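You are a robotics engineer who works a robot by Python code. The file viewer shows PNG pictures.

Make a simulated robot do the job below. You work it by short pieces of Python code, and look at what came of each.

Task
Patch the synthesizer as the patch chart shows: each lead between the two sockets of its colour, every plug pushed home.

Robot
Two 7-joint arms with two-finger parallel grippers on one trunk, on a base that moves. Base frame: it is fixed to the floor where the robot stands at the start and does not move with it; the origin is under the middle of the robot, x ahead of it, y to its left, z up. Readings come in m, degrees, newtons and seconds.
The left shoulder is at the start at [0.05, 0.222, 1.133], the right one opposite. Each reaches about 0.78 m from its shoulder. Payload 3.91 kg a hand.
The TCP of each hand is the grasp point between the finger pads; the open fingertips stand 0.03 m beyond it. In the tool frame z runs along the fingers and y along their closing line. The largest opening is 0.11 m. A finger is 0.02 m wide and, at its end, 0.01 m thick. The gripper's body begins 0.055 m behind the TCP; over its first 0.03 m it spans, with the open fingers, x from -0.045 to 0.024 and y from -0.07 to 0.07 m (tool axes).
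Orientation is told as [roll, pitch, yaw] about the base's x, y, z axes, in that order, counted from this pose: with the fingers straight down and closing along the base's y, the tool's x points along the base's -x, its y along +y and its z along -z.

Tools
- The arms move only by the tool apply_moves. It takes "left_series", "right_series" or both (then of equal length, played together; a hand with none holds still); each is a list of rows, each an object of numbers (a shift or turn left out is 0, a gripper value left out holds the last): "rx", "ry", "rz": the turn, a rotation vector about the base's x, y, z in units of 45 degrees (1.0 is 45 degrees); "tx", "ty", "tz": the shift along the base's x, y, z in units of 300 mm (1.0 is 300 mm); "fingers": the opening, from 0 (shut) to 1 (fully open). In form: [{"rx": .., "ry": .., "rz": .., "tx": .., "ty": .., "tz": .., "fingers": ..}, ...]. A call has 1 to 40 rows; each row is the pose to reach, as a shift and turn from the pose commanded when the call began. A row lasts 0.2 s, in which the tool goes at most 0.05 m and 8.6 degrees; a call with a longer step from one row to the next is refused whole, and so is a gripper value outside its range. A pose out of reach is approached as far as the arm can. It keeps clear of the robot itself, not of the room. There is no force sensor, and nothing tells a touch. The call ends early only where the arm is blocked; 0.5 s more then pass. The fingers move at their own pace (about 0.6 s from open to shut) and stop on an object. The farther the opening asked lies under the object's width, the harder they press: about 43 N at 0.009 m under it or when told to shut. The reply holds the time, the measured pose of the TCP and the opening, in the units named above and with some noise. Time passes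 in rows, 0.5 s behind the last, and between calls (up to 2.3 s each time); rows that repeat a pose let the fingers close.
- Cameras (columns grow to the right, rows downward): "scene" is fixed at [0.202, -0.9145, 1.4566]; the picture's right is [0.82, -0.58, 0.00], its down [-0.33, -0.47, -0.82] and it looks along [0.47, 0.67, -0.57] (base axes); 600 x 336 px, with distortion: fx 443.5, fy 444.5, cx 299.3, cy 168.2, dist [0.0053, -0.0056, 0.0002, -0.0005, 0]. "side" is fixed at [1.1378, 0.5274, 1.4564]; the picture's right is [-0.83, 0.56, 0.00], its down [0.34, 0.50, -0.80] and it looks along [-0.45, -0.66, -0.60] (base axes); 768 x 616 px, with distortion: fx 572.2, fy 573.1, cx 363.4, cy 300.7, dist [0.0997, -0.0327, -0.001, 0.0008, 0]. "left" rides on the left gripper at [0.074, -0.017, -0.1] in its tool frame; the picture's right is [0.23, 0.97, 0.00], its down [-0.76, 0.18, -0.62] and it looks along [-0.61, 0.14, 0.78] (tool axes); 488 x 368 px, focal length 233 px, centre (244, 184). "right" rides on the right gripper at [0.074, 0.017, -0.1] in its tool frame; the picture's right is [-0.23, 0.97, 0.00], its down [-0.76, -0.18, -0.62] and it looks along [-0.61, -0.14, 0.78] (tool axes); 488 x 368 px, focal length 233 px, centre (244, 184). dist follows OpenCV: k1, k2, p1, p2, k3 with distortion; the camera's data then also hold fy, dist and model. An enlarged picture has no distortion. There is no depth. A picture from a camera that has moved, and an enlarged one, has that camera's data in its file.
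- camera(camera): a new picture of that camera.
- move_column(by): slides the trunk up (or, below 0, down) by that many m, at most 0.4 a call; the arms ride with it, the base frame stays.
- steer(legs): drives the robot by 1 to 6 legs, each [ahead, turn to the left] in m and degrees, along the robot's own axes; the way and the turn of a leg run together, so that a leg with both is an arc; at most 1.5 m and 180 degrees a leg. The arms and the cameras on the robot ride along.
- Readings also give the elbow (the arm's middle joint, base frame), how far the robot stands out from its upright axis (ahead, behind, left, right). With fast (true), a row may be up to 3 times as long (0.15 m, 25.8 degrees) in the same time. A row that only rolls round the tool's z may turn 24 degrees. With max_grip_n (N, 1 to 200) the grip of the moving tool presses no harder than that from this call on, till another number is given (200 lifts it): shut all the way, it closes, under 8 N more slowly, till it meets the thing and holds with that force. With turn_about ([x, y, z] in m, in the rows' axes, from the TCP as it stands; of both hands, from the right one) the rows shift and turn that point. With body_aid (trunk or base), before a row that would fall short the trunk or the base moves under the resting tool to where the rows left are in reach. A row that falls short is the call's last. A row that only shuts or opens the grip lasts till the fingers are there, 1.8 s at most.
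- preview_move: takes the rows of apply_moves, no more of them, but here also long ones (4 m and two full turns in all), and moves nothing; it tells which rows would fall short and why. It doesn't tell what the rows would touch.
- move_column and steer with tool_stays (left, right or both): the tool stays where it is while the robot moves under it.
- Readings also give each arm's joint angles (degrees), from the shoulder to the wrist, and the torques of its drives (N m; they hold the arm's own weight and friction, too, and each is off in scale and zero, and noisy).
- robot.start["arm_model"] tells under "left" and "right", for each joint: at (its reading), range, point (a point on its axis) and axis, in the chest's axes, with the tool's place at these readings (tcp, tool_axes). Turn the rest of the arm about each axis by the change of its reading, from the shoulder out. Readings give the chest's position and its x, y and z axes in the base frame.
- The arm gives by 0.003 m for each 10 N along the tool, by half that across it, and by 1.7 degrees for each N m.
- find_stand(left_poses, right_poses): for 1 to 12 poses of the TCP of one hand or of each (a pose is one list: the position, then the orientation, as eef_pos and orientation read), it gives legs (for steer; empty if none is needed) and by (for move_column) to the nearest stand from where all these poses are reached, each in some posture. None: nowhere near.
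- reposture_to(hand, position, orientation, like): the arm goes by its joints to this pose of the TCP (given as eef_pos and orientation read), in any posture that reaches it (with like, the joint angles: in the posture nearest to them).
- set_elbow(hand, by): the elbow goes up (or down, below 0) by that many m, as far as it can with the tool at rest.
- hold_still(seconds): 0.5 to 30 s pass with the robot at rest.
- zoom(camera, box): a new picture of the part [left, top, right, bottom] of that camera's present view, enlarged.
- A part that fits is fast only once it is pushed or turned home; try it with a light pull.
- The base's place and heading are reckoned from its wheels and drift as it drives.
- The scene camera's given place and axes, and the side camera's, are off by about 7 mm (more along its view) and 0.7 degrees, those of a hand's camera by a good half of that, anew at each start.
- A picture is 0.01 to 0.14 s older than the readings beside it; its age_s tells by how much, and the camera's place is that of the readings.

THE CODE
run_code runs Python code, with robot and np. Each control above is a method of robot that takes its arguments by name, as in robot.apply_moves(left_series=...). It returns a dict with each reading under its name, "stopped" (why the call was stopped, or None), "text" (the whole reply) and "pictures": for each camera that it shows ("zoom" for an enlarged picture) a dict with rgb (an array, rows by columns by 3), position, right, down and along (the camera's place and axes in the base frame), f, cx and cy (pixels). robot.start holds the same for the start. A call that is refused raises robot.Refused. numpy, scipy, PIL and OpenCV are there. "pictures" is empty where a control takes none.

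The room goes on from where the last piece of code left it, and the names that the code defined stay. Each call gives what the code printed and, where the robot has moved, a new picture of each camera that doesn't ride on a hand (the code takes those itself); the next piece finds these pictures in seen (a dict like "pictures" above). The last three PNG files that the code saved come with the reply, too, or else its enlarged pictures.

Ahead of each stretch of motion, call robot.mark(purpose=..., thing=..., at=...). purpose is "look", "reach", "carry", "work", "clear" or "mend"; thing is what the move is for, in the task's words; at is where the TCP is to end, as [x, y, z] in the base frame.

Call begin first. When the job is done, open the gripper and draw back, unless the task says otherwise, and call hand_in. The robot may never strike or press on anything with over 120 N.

Request:
begin()

```text
The code runs in /workdir/runs/start0.
time_s: 0.0
left_eef_pos: [0.4228, 0.0816, 1.0954]
left_orientation: [0.0, 0.0, -0.1]
left_width: 0.11
left_joint angles: [103.1, 26.4, -78.1, 94.5, -76.3, 106.5, -108.6]
left_joint torques: [10.63, 0.03, 9.02, -1.12, 0.03, -0.03, -0.01]
left_elbow: [0.316, 0.3377, 1.1987]
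right_eef_pos: [0.3882, -0.2578, 1.1418]
right_orientation: [0.0, 0.0, 0.0]
right_width: 0.1099
right_joint angles: [-20.7, 137.5, 36.2, 103.6, -46.1, 85.5, -144.2]
right_joint torques: [7.92, 4.8, 3.76, -3.66, 0.01, -0.02, 0.01]
right_elbow: [0.1449, -0.4118, 1.3417]
trunk travel left (down, up): [-0.375, 0.107]
robot x, y, heading: [0.0021, -0.0007, 0.1]
stands out: [0.468, 0.293, 0.401, 0.489]
chest position: [-0.0003, 0.0007, 1.1336]
chest axes: [[1.0, 0.0, 0.0], [0.0, 1.0, 0.0], [0.0, 0.0, 1.0]]
at 0 s; pictures: scene, side
```

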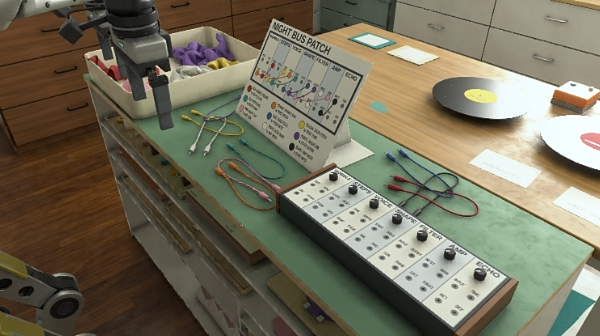

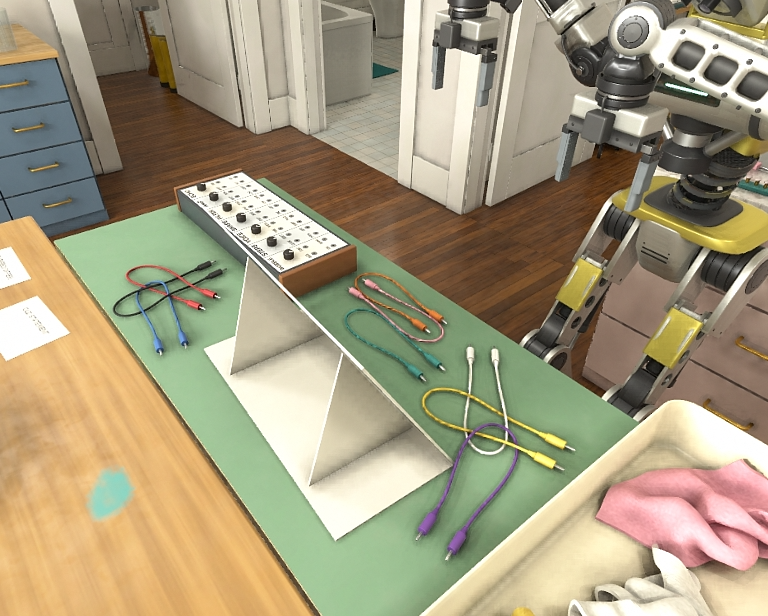

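```python
print(robot.start.keys())
print(robot.start['arm_model'])
from PIL import Image
import cv2
def save(p,name,scale=1):
    im=Image.fromarray(np.asarray(p['rgb']).astype(np.uint8))
    if scale!=1: im=im.resize((int(im.width*scale),int(im.height*scale)),Image.LANCZOS)
    im.save(name)
r=robot.zoom(camera='scene',box=[230,10,380,180])
p=r['pictures']['zoom']; print({k:v for k,v in p.items() if k!='rgb'}, p['rgb'].shape)
save(p,'chart.png')
r=robot.zoom(camera='scene',box=[270,160,530,336])
p=r['pictures']['zoom']; save(p,'synth.png');print(p['rgb'].shape)
r=robot.camera(camera='left'); save(r['pictures']['left'],'l.png',2)
print(r['text'])
```

```text
dict_keys(['stopped', 'text', 'time_s', 'left_eef_pos', 'left_orientation', 'left_width', 'left_joint angles', 'left_joint torques', 'left_elbow', 'right_eef_pos', 'right_orientation', 'right_width', 'right_joint angles', 'right_joint torques', 'right_elbow', 'trunk travel left (down, up)', 'robot x, y, heading', 'stands out', 'chest position', 'chest axes', 'pictures', 'arm_model'])
{'left': {'at': [103.15, 26.38, -78.06, 94.51, -76.33, 106.46, -108.65], 'range': [[-66.0, 170.0], [-23.0, 147.0], [-147.0, 147.0], [2.0, 144.0], [-164.0, 164.0], [-115.0, 115.0], [-172.0, 172.0]], 'point': [[0.05, 0.1578, 0.0], [0.05, 0.2222, 0.0], [0.1279, 0.2619, 0.0182], [0.3171, 0.3369, 0.0666], [0.3634, 0.2607, 0.0973], [0.4234, 0.0827, 0.1528], [0.4234, 0.0827, 0.0978]], 'axis': [[0.0, -1.0, 0.0], [-0.2274, 0.0, 0.9738], [-0.8724, -0.4443, -0.2038], [0.312, -0.1854, -0.9318], [-0.3064, 0.9087, -0.2834], [0.9476, 0.3196, 0.0001], [-0.0001, 0.0, 1.0]], 'slides': [False, False, False, False, False, False, False], 'tcp': [0.4234, 0.0827, -0.0372], 'tool_axes': [[-1.0, 0.0002, -0.0001], [0.0002, 1.0, 0.0], [0.0001, 0.0, -1.0]]}, 'right':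 {'at': [-20.74, 137.53, 36.19, 103.64, -46.13, 85.52, -144.25], 'range': [[-66.0, 170.0], [-23.0, 147.0], [-147.0, 147.0], [2.0, 144.0], [-164.0, 164.0], [-115.0, 115.0], [-172.0, 172.0]], 'point': [[0.05, -0.1578, 0.0], [0.05, -0.2222, 0.0], [0.0733, -0.2825, 0.0616], [0.1457, -0.4145, 0.207], [0.2295, -0.3719, 0.2136], [0.388, -0.2578, 0.1983], [0.388, -0.2578, 0.1433]], 'axis': [[0.0, -1.0, 0.0], [-0.9352, 0.0, 0.3542], [0.2613, -0.6752, 0.6898], [-0.3591, 0.5953, 0.7188], [0.8091, 0.5825, -0.0781], [-0.5842, 0.8116, 0.0001], [0.0, 0.0001, -1.0]], 'slides': [False, False, False, False, False, False, False], 'tcp': [0.388, -0.2578, 0.0083], 'tool_axes': [[-1.0, 0.0001, 0.0], [0.0001, 1.0, 0.0001], [0.0, 0.0001, -1.0]]}}
{'position': array([ 0.202 , -0.9145,  1.4566]), 'right': array([ 0.8172, -0.5764,  0.    ]), 'down': array([-0.3305, -0.4686, -0.8192]), 'along': array([ 0.4722,  0.6694, -0.5735]), 'f': 868.1, 'cx': 288.6, 'cy': 308.8, 'age_s': 0.019} (332, 600, 3)
(332, 600, 3)
taken
at 0 s; pictures: chart.png, synth.png, l.png
```

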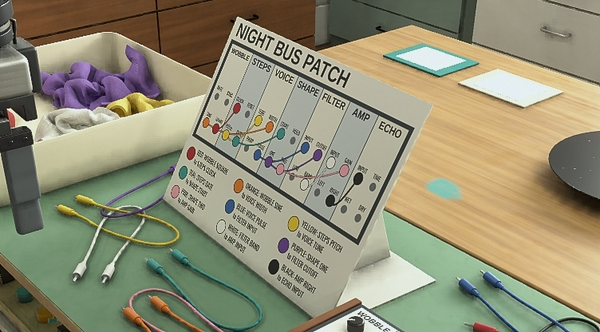

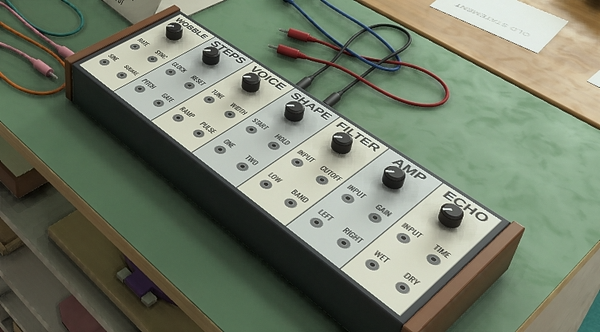

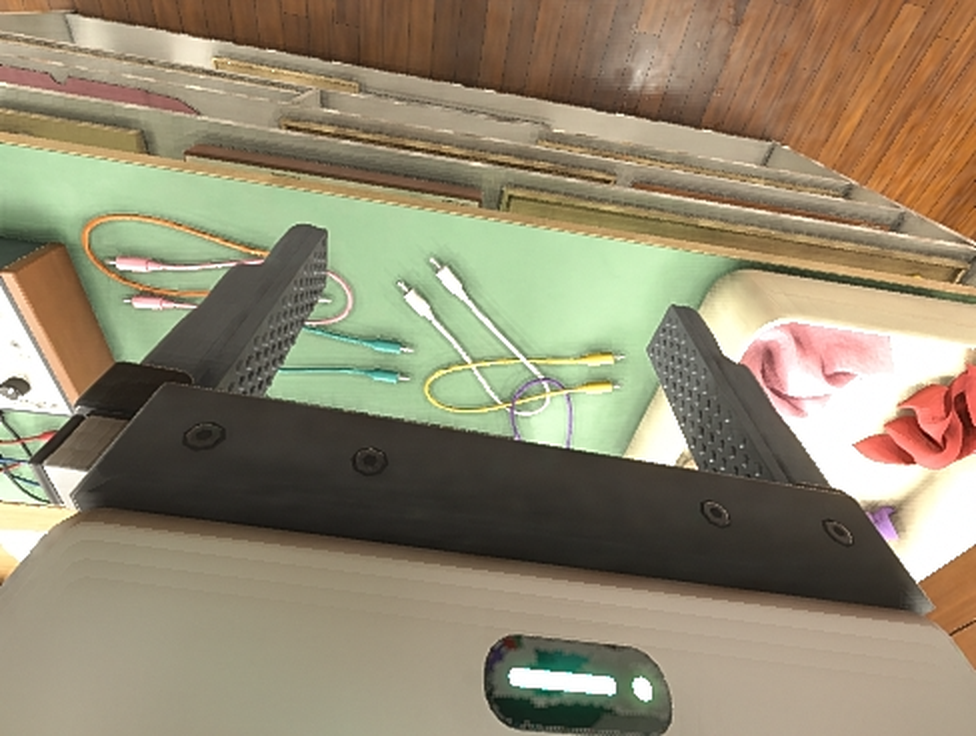

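```python
def zoom(cam,box,name=None,scale=1):
    r=robot.zoom(camera=cam,box=box)
    p=r['pictures']['zoom']
    if name: save(p,name,scale)
    return p
p=zoom('scene',[245,40,365,107],'a.png',2); print(p['f'])
p=zoom('scene',[235,85,355,165],'b.png',2); print(p['f'])
r=robot.camera(camera='right'); save(r['pictures']['right'],'l.png',2)
print({k:v for k,v in r['pictures']['right'].items() if k!='rgb'})
print({k:v for k,v in robot.start['pictures']['scene'].items() if k!='rgb'})
print({k:v for k,v in robot.start['pictures']['side'].items() if k!='rgb'})
```

```text
2200.1
1844.1
{'position': array([ 0.3125, -0.2404,  1.2409]), 'right': array([ 2.273e-01,  9.738e-01, -7.000e-04]), 'down': array([ 0.7613, -0.1773,  0.6238]), 'along': array([ 0.6073, -0.1424, -0.7816]), 'f': 233.0, 'cx': 244.0, 'cy': 184.0, 'age_s': 0.027}
{'position': array([ 0.202 , -0.9145,  1.4566]), 'right': array([ 0.8172, -0.5764,  0.    ]), 'down': array([-0.3305, -0.4686, -0.8192]), 'along': array([ 0.4722,  0.6694, -0.5735]), 'f': 443.5, 'cx': 299.3, 'cy': 168.2, 'fy': 444.5, 'dist': array([ 0.0053, -0.0056,  0.0002, -0.0005,  0.    ]), 'model': 'radial', 'age_s': 0.019}
{'position': array([1.1378, 0.5274, 1.4564]), 'right': array([-0.827 ,  0.5622,  0.    ]), 'down': array([ 0.3396,  0.4995, -0.797 ]), 'along': array([-0.448 , -0.6591, -0.604 ]), 'f': 572.2, 'cx': 363.4, 'cy': 300.7, 'fy': 573.1, 'dist': array([ 0.0997, -0.0327, -0.001 ,  0.0008,  0.    ]), 'model': 'radial', 'age_s': 0.032}
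at 0 s; pictures: a.png, b.png, l.png
```

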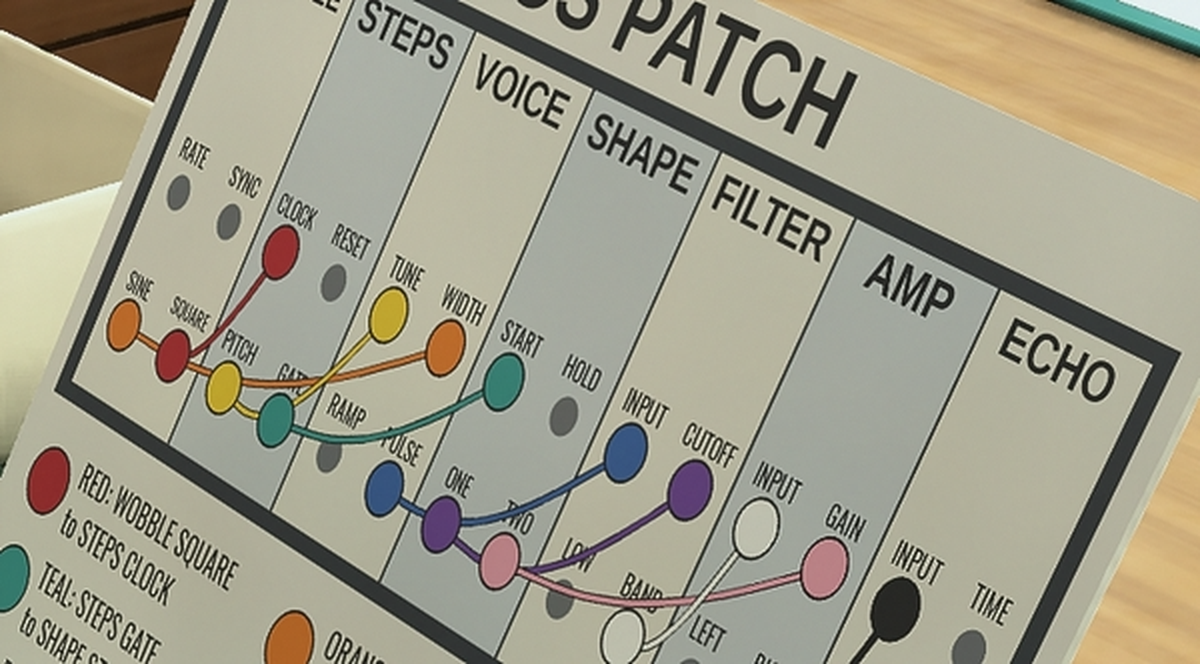

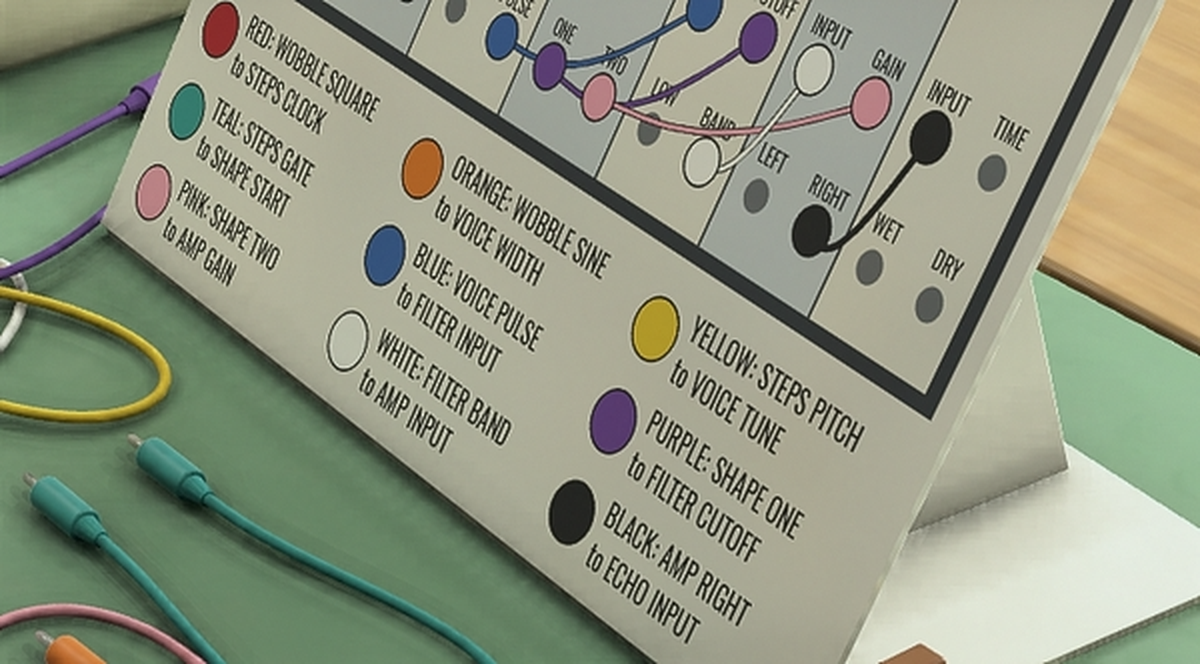

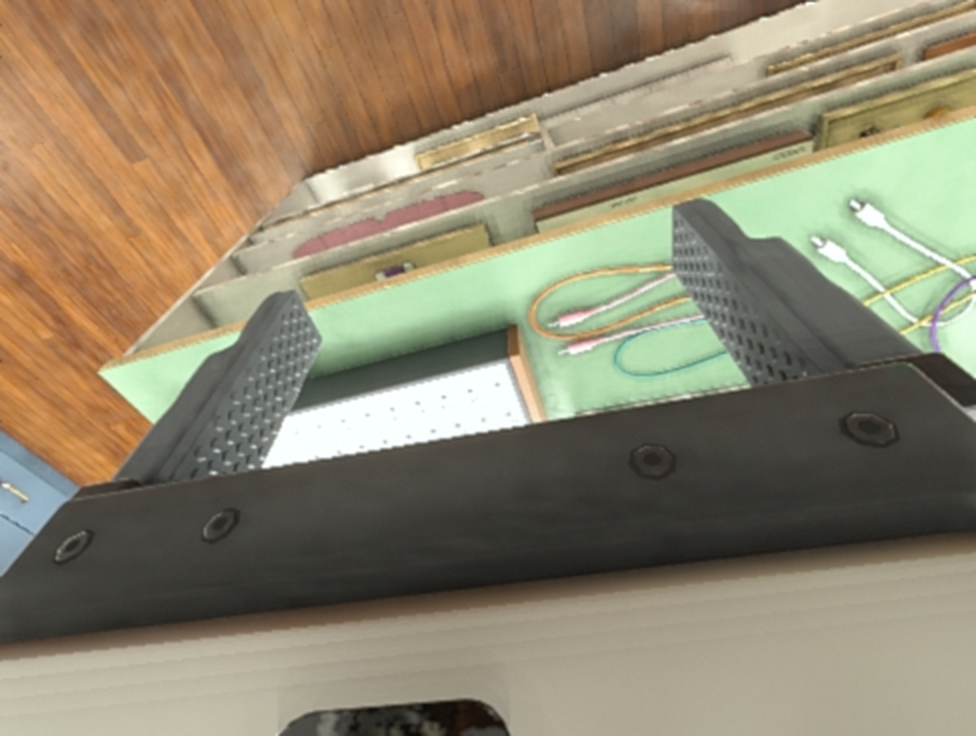

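```python
Z={}
Z['s1']=zoom('scene',[275,160,395,227],'a.png',2)
Z['s2']=zoom('scene',[380,230,520,330],'b.png',2)
Z['d1']=zoom('side',[165,160,365,305],'c.png',2)
for k in Z: print(k,{a:b for a,b in Z[k].items() if a in('f','cx','cy')},Z[k]['rgb'].shape)
```

```text
s1 {'f': 2202.8, 'cx': 122.5, 'cy': 40.4} (332, 600, 3)
s2 {'f': 1475.6, 'cx': -201.5, 'cy': -205.0} (332, 600, 3)
d1 {'f': 2220.1, 'cx': 761.6, 'cy': 569.5} (614, 768, 3)
at 0 s; pictures: a.png, b.png, c.png
```

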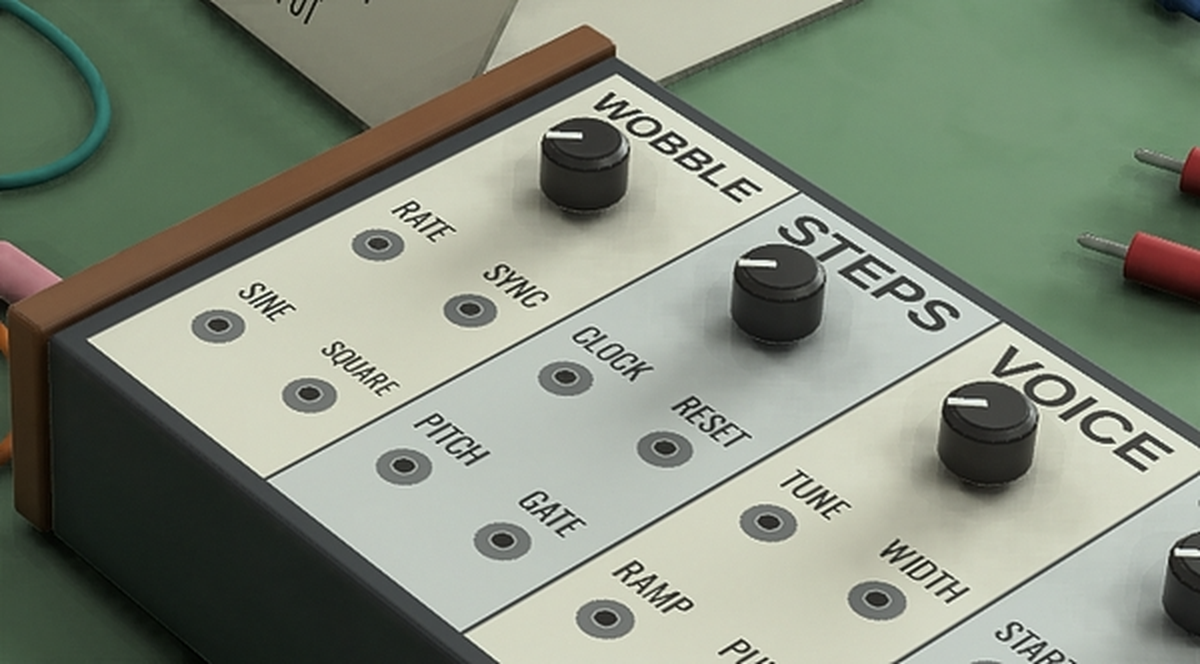

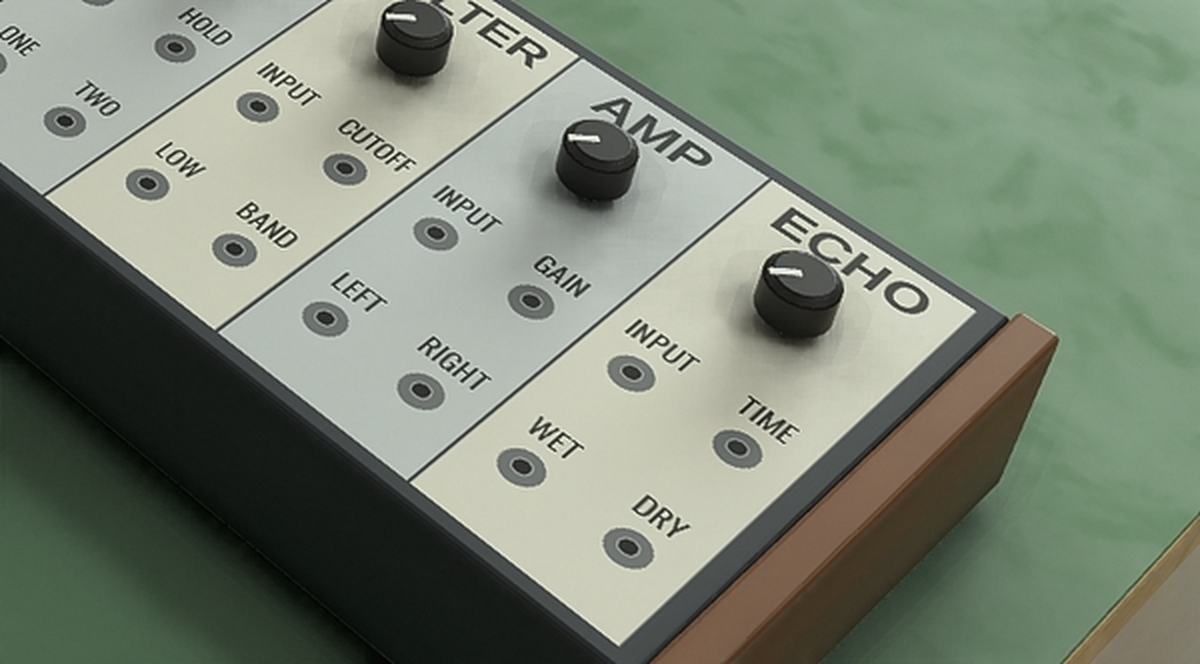

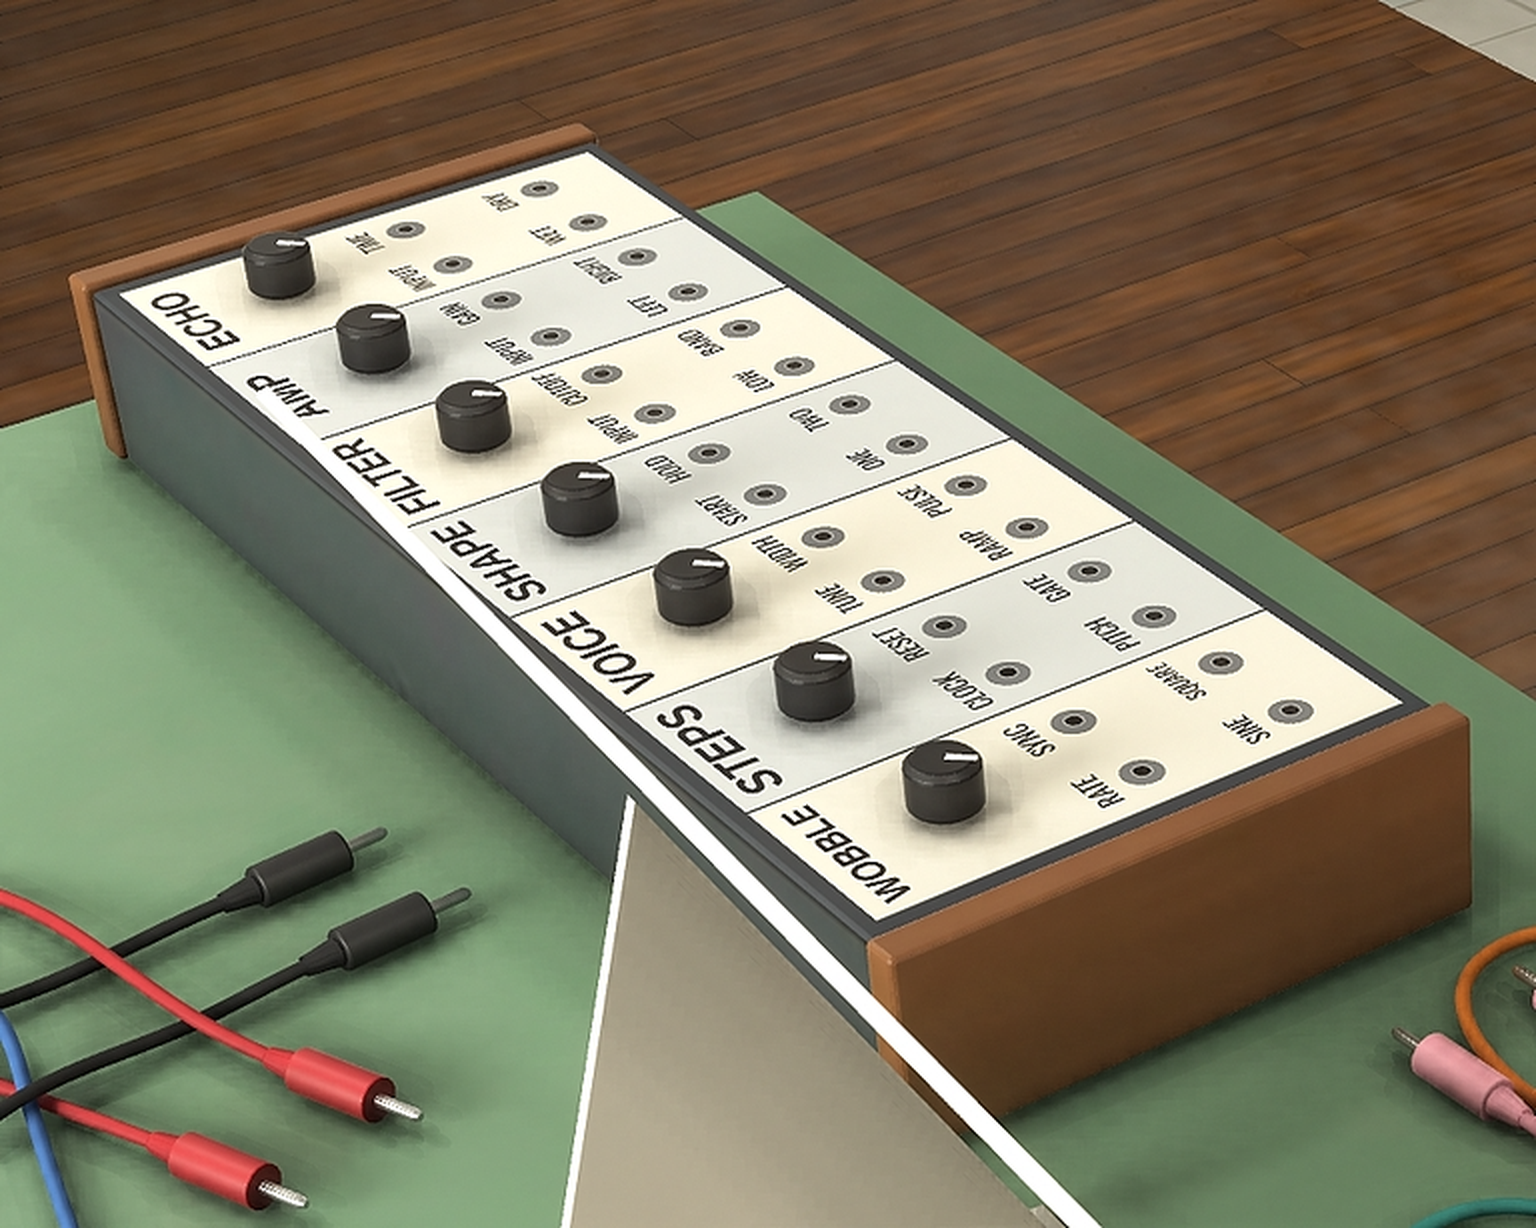

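```python
Z['dA']=zoom('side',[95,245,245,365],'a.png',1.6)
Z['dB']=zoom('side',[325,260,475,390],'b.png',1.6)
Z['dC']=zoom('side',[390,335,600,575],'c.png',1.6)
```

```text
at 0 s; pictures: a.png, b.png, c.png
```

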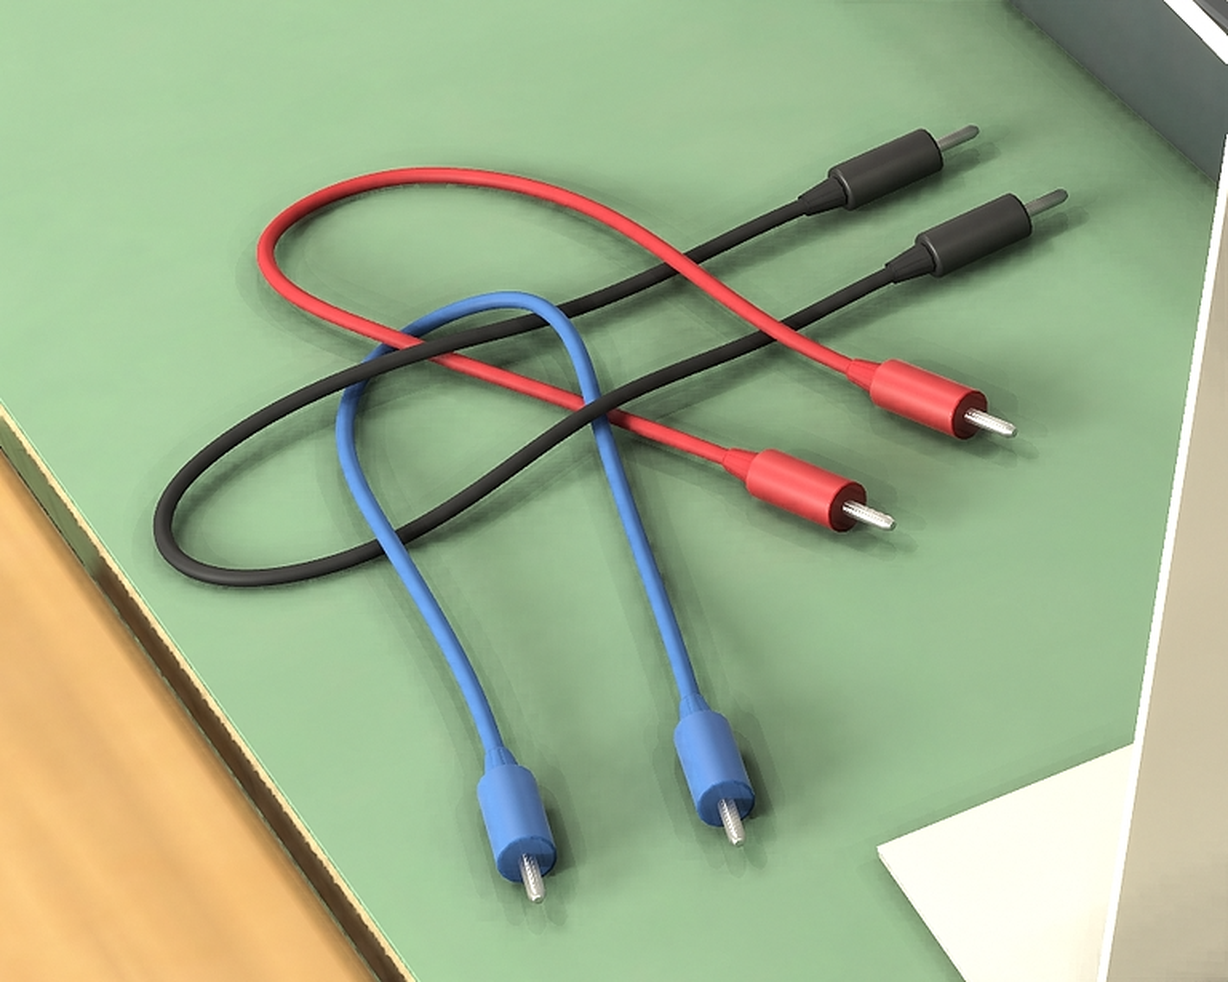

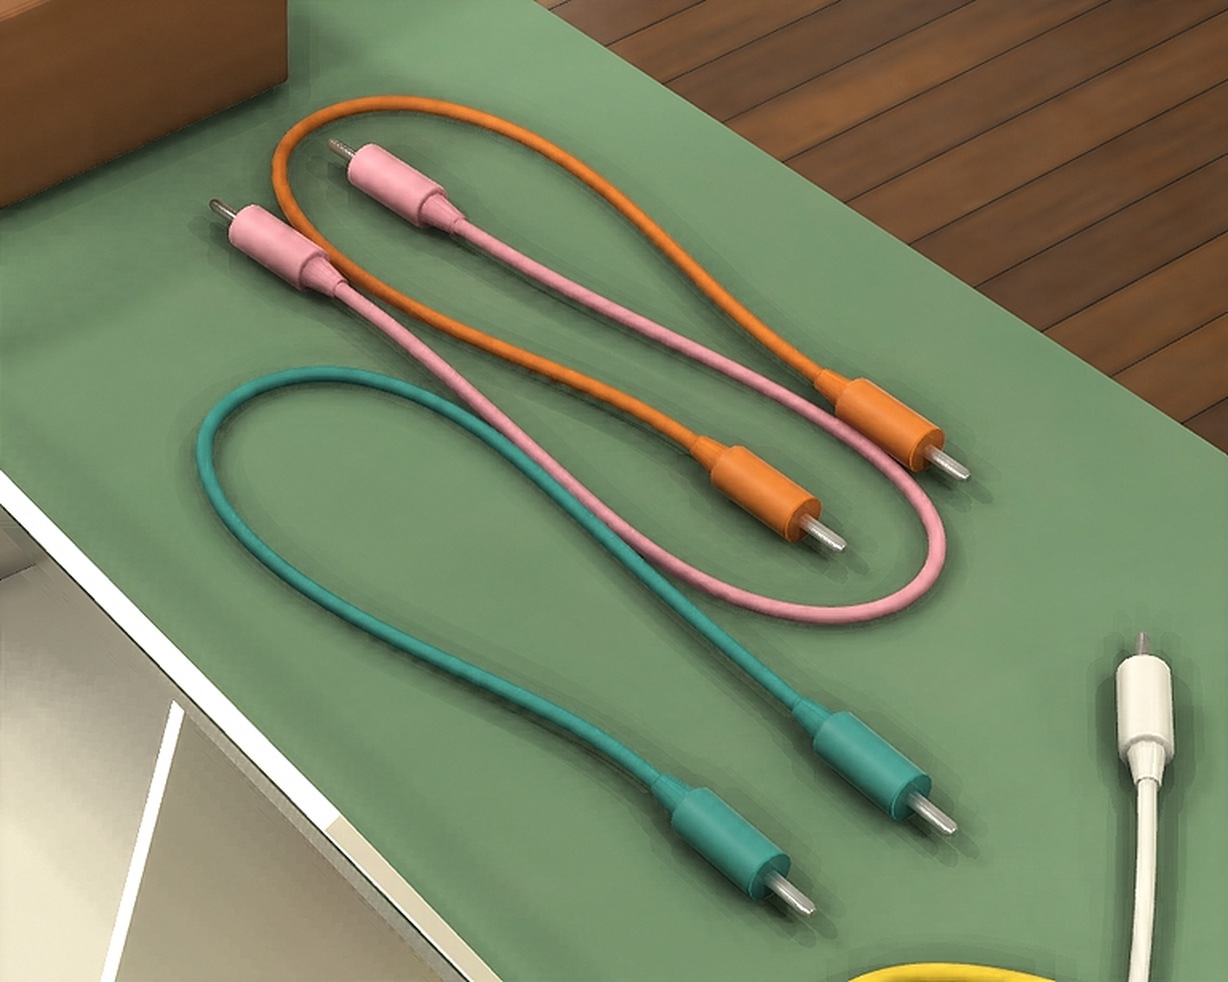

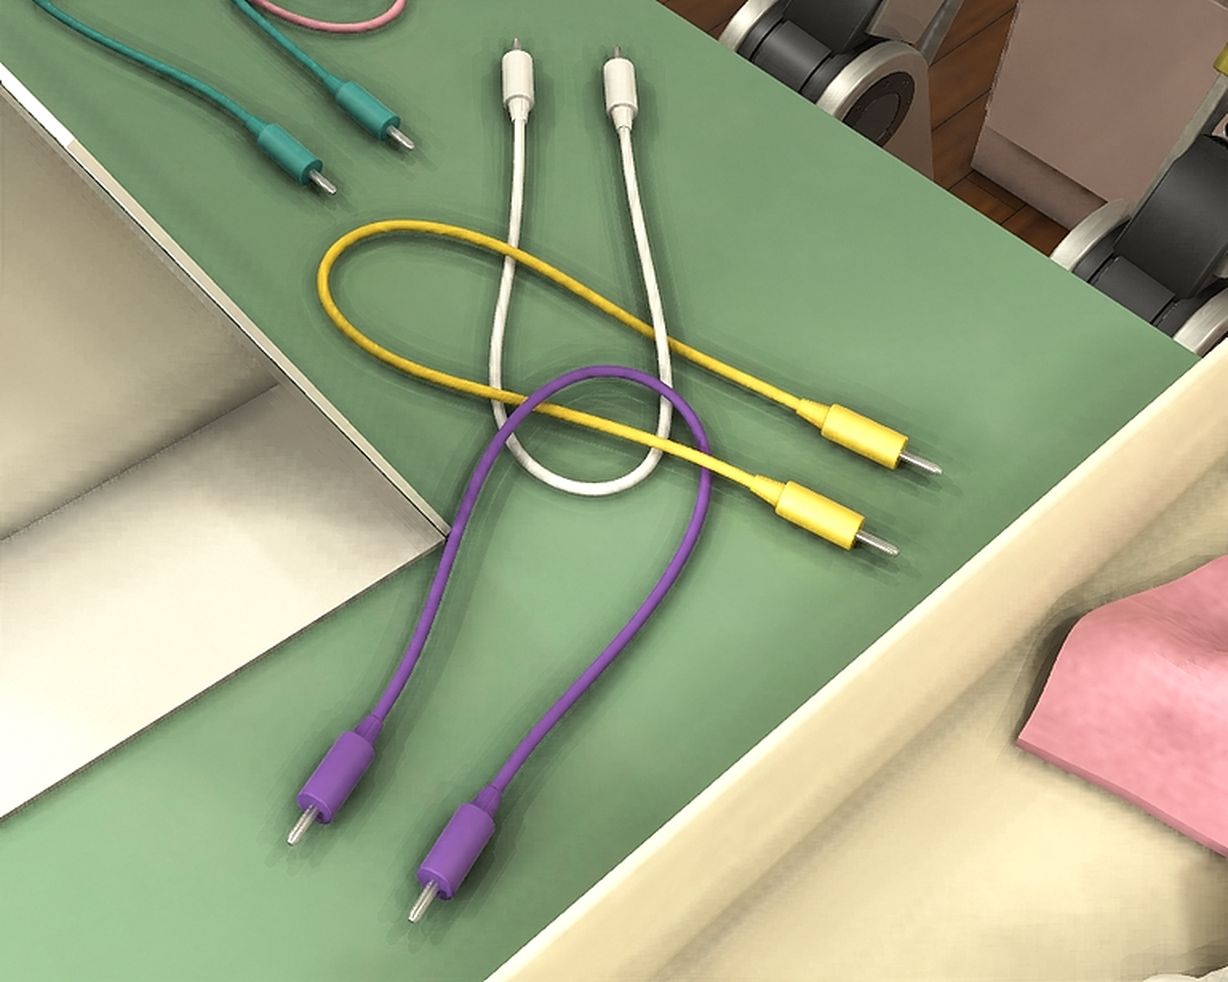

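```python
Z['sA']=zoom('scene',[370,140,490,225],'a.png',2)
Z['sB']=zoom('scene',[200,135,300,215],'b.png',2)
Z['sC']=zoom('scene',[170,85,270,160],'c.png',2)
```

```text
at 0 s; pictures: a.png, b.png, c.png
```

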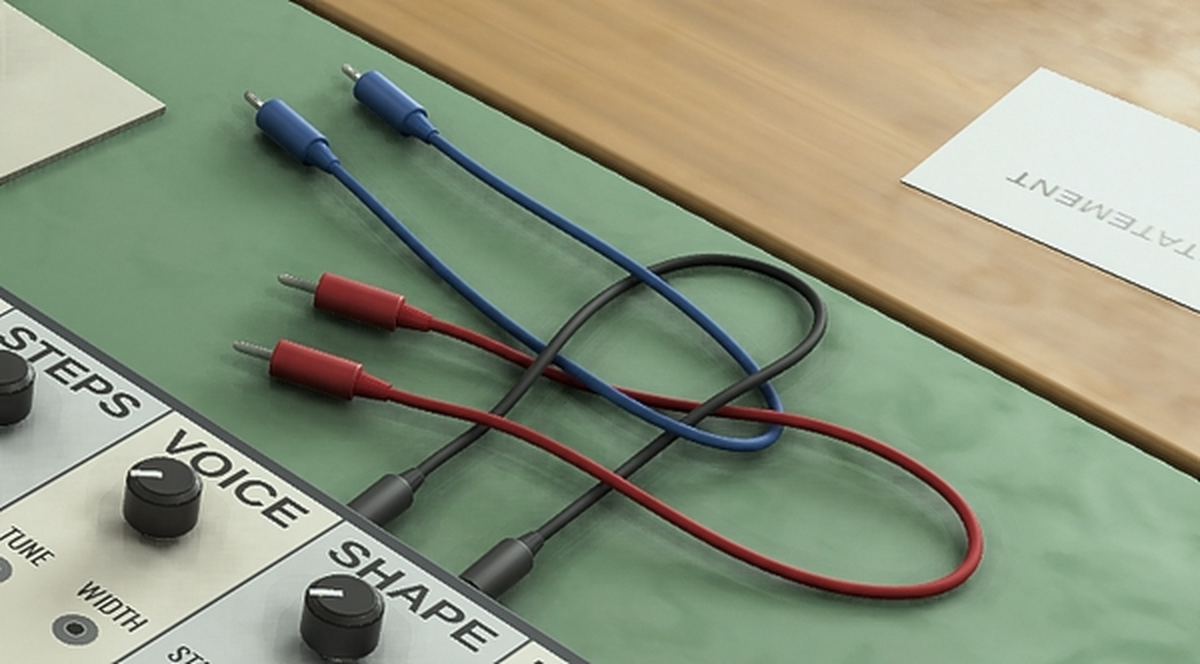

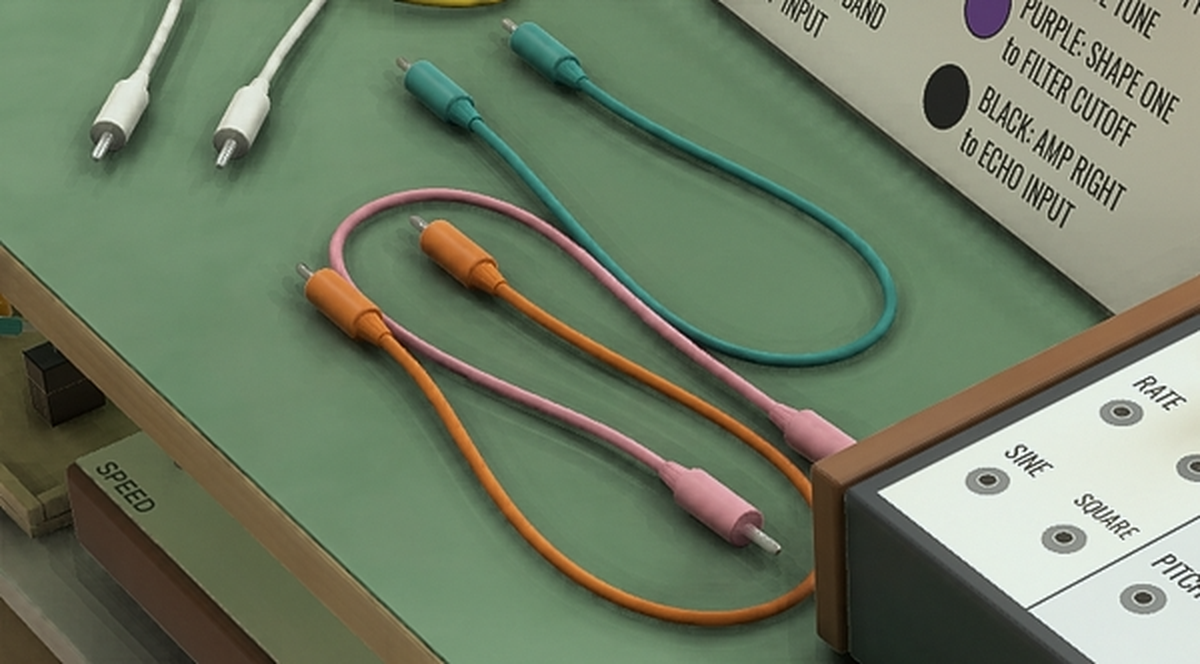

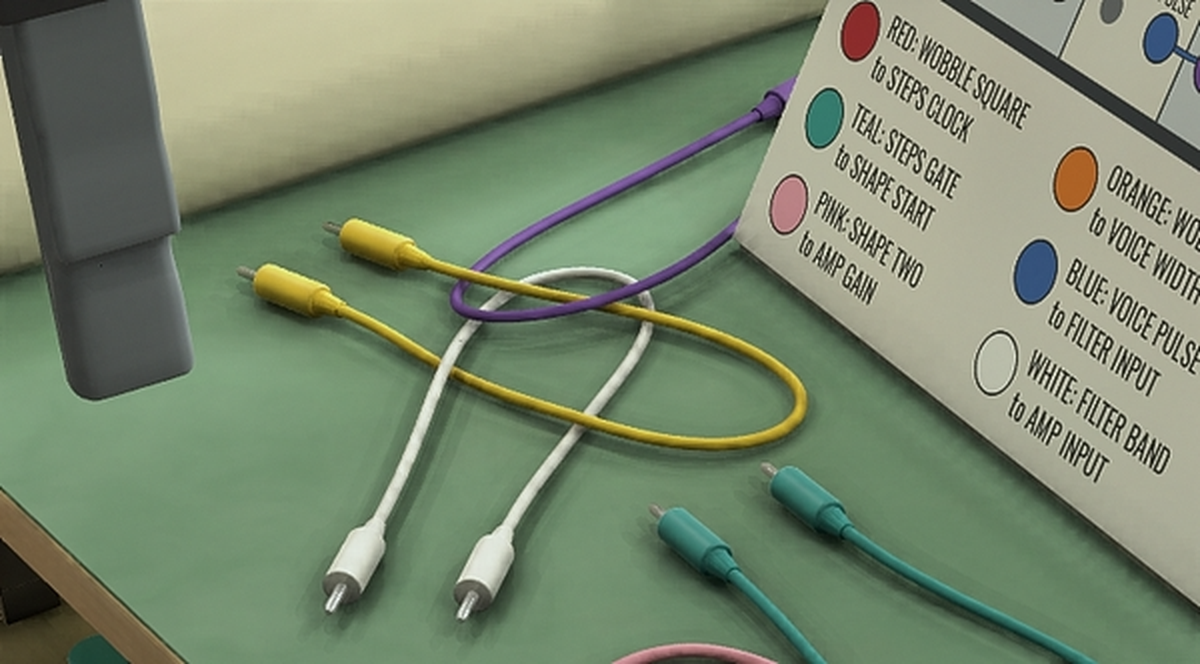

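```python
from scipy.spatial.transform import Rotation as Rot
from scipy.optimize import least_squares
from scipy import ndimage as ndi
def camR(p):
    R=np.array([p['right'],p['down'],p['along']]).T
    u,s,vt=np.linalg.svd(R); return u@vt
def nrm(p,u,v): return np.array([(u-p['cx'])/p['f'],(v-p['cy'])/p['f'],1.0])
CAM={'scene':[np.array(Z['s1']['position']),camR(Z['s1'])],'side':[np.array(Z['d1']['position']),camR(Z['d1'])]}
CAM0={k:[v[0].copy(),v[1].copy()] for k,v in CAM.items()}
def tri(obs,C=None):
    C=C or CAM
    A=np.zeros((3,3));b=np.zeros(3);L=[]
    for c,n in obs:
        o,R=C[c] if isinstance(c,str) else c
        d=R@n;d/=np.linalg.norm(d);M=np.eye(3)-np.outer(d,d);A+=M;b+=M@o;L.append((M,o))
    x=np.linalg.solve(A,b)
    return x,max(np.linalg.norm(M@(x-o)) for M,o in L)
def onz(c,n,z,C=None):
    o,R=(C or CAM)[c] if isinstance(c,str) else c
    d=R@n;return o+d*(z-o[2])/d[2]
def proj(c,p,X,C=None):
    o,R=(C or CAM)[c] if isinstance(c,str) else c
    q=(np.asarray(X)-o)@R
    return np.stack([p['cx']+p['f']*q[...,0]/q[...,2],p['cy']+p['f']*q[...,1]/q[...,2]],-1)
def ring(p,u,v,rad=20):
    g=p['rgb'].astype(float).mean(2)
    u0,v0=int(u),int(v)
    sub=g[max(0,v0-rad):v0+rad+1,max(0,u0-rad):u0+rad+1]
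    bg=np.percentile(sub,75)
    m=sub<bg*0.80
    m=ndi.binary_fill_holes(m); m=ndi.binary_opening(m,iterations=2)
    lab,n=ndi.label(m); l=lab[v0-max(0,v0-rad),u0-max(0,u0-rad)]
    if l==0: return None
    ys,xs=np.nonzero(lab==l)
    return xs.mean()+max(0,u0-rad)+0.5,ys.mean()+max(0,v0-rad)+0.5,len(xs)
# socket index: (row,col): row0 = front (near robot), row1=back ; col 0..13
d1={ (0,0):(1290,710),(0,1):(1220,662),(0,2):(1153,616),(0,3):(1089,571),(0,4):(1026,527),(0,5):(965,485),(0,6):(907,444),(0,7):(849,404),(0,8):(793,365),(0,9):(740,328),(0,10):(688,292),(0,11):(637,257),(0,12):(587,222),(0,13):(539,188),
(1,0):(1142,772),(1,1):(1073,721),(1,2):(1007,673),(1,3):(944,626),(1,4):(882,581),(1,5):(822,537),(1,6):(765,494),(1,7):(708,453),(1,8):(654,413),(1,9):(601,374),(1,10):(550,336),(1,11):(501,300),(1,12):(452,264),(1,13):(405,230)}
s1={(0,0):(218,326),(0,1):(309,394),(0,2):(403,466),(0,3):(502,541),(0,4):(605,619),(1,0):(377,244),(1,1):(470,310),(1,2):(565,377),(1,3):(664,448),(1,4):(768,523),(1,5):(877,600)}
s2={(0,7):(65,121),(0,8):(147,184),(0,9):(234,249),(0,10):(325,318),(0,11):(421,390),(0,12):(521,467),(0,13):(628,547),(1,7):(175,47),(1,8):(258,106),(1,9):(345,168),(1,10):(436,233),(1,11):(531,301),(1,12):(631,373),(1,13):(737,448)}
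SO={}
for key,cam,D in(('d1','side',d1),('s1','scene',s1),('s2','scene',s2)):
    for k,(u,v) in D.items():
        r=ring(Z[key],u/2,v/2,18)
        if r is None or np.hypot(r[0]-u/2,r[1]-v/2)>1.5: print('bad',key,k,r); r=(u/2+.25,v/2+.25)
        SO.setdefault(k,[]).append((cam,nrm(Z[key],r[0],r[1])))
for k in sorted(SO):
    if len(SO[k])==2: x,e=tri(SO[k]); print(k,x.round(4),round(e,4))
```

```text
(0, 0) [ 0.6392 -0.2976  0.8626] 0.0075
(0, 1) [ 0.6416 -0.3279  0.8624] 0.0073
(0, 2) [ 0.6441 -0.3579  0.8621] 0.0072
(0, 3) [ 0.6466 -0.388   0.8619] 0.007
(0, 4) [ 0.649  -0.4182  0.8617] 0.0069
(0, 7) [ 0.6563 -0.5091  0.8609] 0.0065
(0, 8) [ 0.6588 -0.5393  0.8606] 0.0063
(0, 9) [ 0.6612 -0.5698  0.8603] 0.0061
(0, 10) [ 0.6635 -0.6002  0.8601] 0.006
(0, 11) [ 0.6658 -0.6306  0.8598] 0.0058
(0, 12) [ 0.6682 -0.661   0.8596] 0.0056
(0, 13) [ 0.6706 -0.6917  0.8593] 0.0054
(1, 0) [ 0.6853 -0.2936  0.8626] 0.0073
(1, 1) [ 0.6878 -0.3238  0.8624] 0.0072
(1, 2) [ 0.6902 -0.3539  0.8622] 0.007
(1, 3) [ 0.6927 -0.384   0.8619] 0.0068
(1, 4) [ 0.695  -0.4142  0.8617] 0.0067
(1, 5) [ 0.6976 -0.4446  0.8614] 0.0065
(1, 7) [ 0.7024 -0.5051  0.8609] 0.0062
(1, 8) [ 0.7047 -0.5354  0.8607] 0.006
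(1, 9) [ 0.7071 -0.566   0.8604] 0.0058
(1, 10) [ 0.7096 -0.5964  0.8601] 0.0057
(1, 11) [ 0.7118 -0.6267  0.8599] 0.0054
(1, 12) [ 0.7142 -0.6573  0.8596] 0.0053
(1, 13) [ 0.7166 -0.6879  0.8595] 0.0051
at 0 s; pictures: none, as the robot has not moved
```

```python
Z['dL']=zoom('side',[545,100,675,215],'a.png',1.4)
Z['dR']=zoom('side',[400,5,530,115],'b.png',1.4)
Z['sL']=zoom('scene',[95,30,205,135],'c.png',2)
for k in ('dL','dR','sL'): print(k,{a:b for a,b in Z[k].items() if a in('f','cx','cy')},Z[k]['rgb'].shape)
```

```text
dL {'f': 3108.1, 'cx': -921.5, 'cy': 1065.3} (614, 768, 3)
dR {'f': 3316.6, 'cx': -193.3, 'cy': 1669.3} (614, 768, 3)
sL {'f': 1406.2, 'cx': 772.6, 'cy': 436.7} (332, 600, 3)
at 0 s; pictures: a.png, b.png, c.png
```

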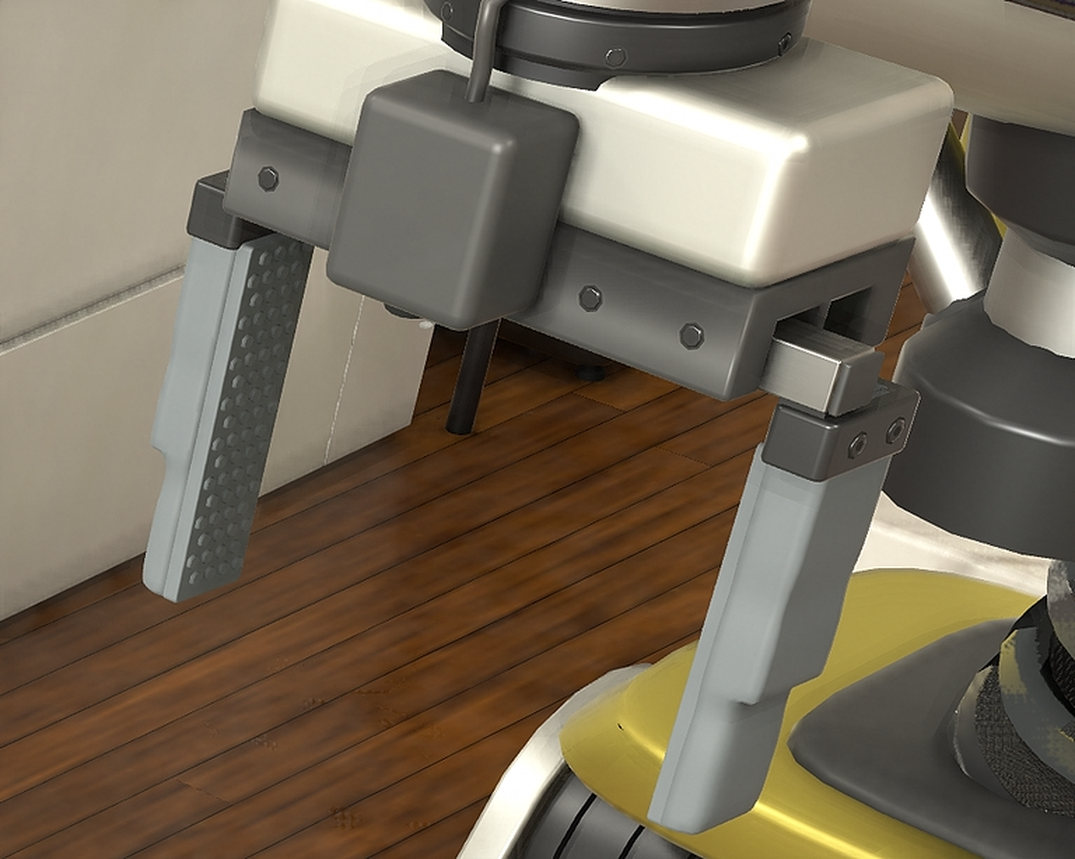

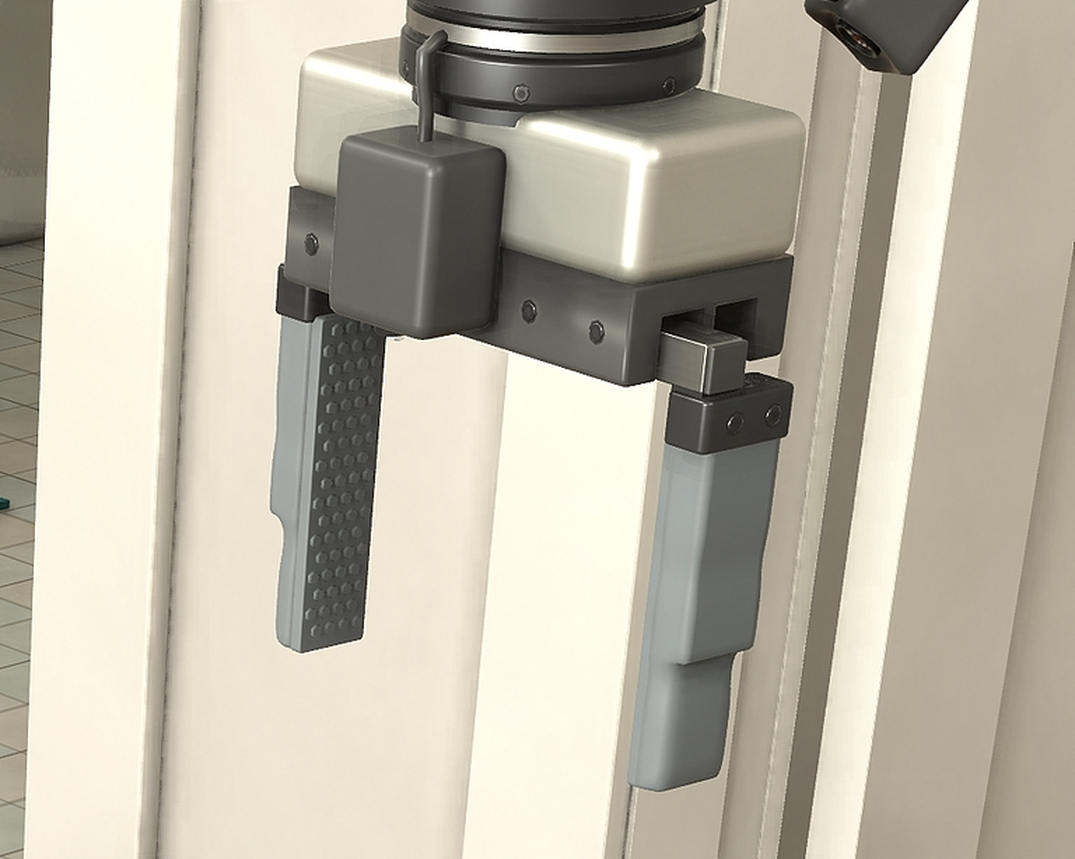

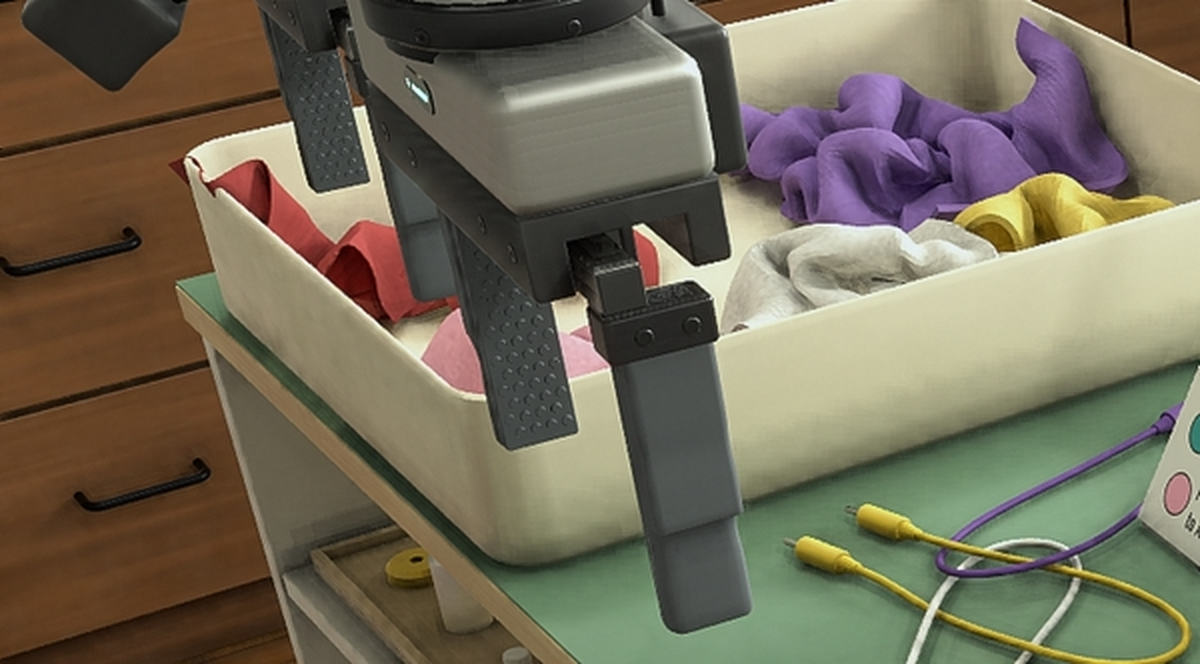

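```python
R0=np.diag([-1.,1,-1])
def ori2R(o): return Rot.from_euler('xyz',o,degrees=True).as_matrix()@R0
def R2ori(R): return Rot.from_matrix(R@R0.T).as_euler('xyz',degrees=True)
def N(key,u,v,s): return nrm(Z[key],u/s,v/s)
# average readings at rest
rs=[robot.camera(camera='left') for i in range(6)]
print(rs[0].keys())
for r in rs: print(r.get('left_eef_pos'),r.get('right_eef_pos'),r['pictures']['left']['position'])
```

```text
dict_keys(['stopped', 'text', 'taken', 'pictures'])
None None [0.3489 0.0652 1.1972]
None None [0.3489 0.0652 1.1972]
None None [0.3489 0.0652 1.1972]
None None [0.3489 0.0652 1.1972]
None None [0.3489 0.0652 1.1972]
None None [0.3489 0.0652 1.1972]
at 0 s; pictures: none, as the robot has not moved
```

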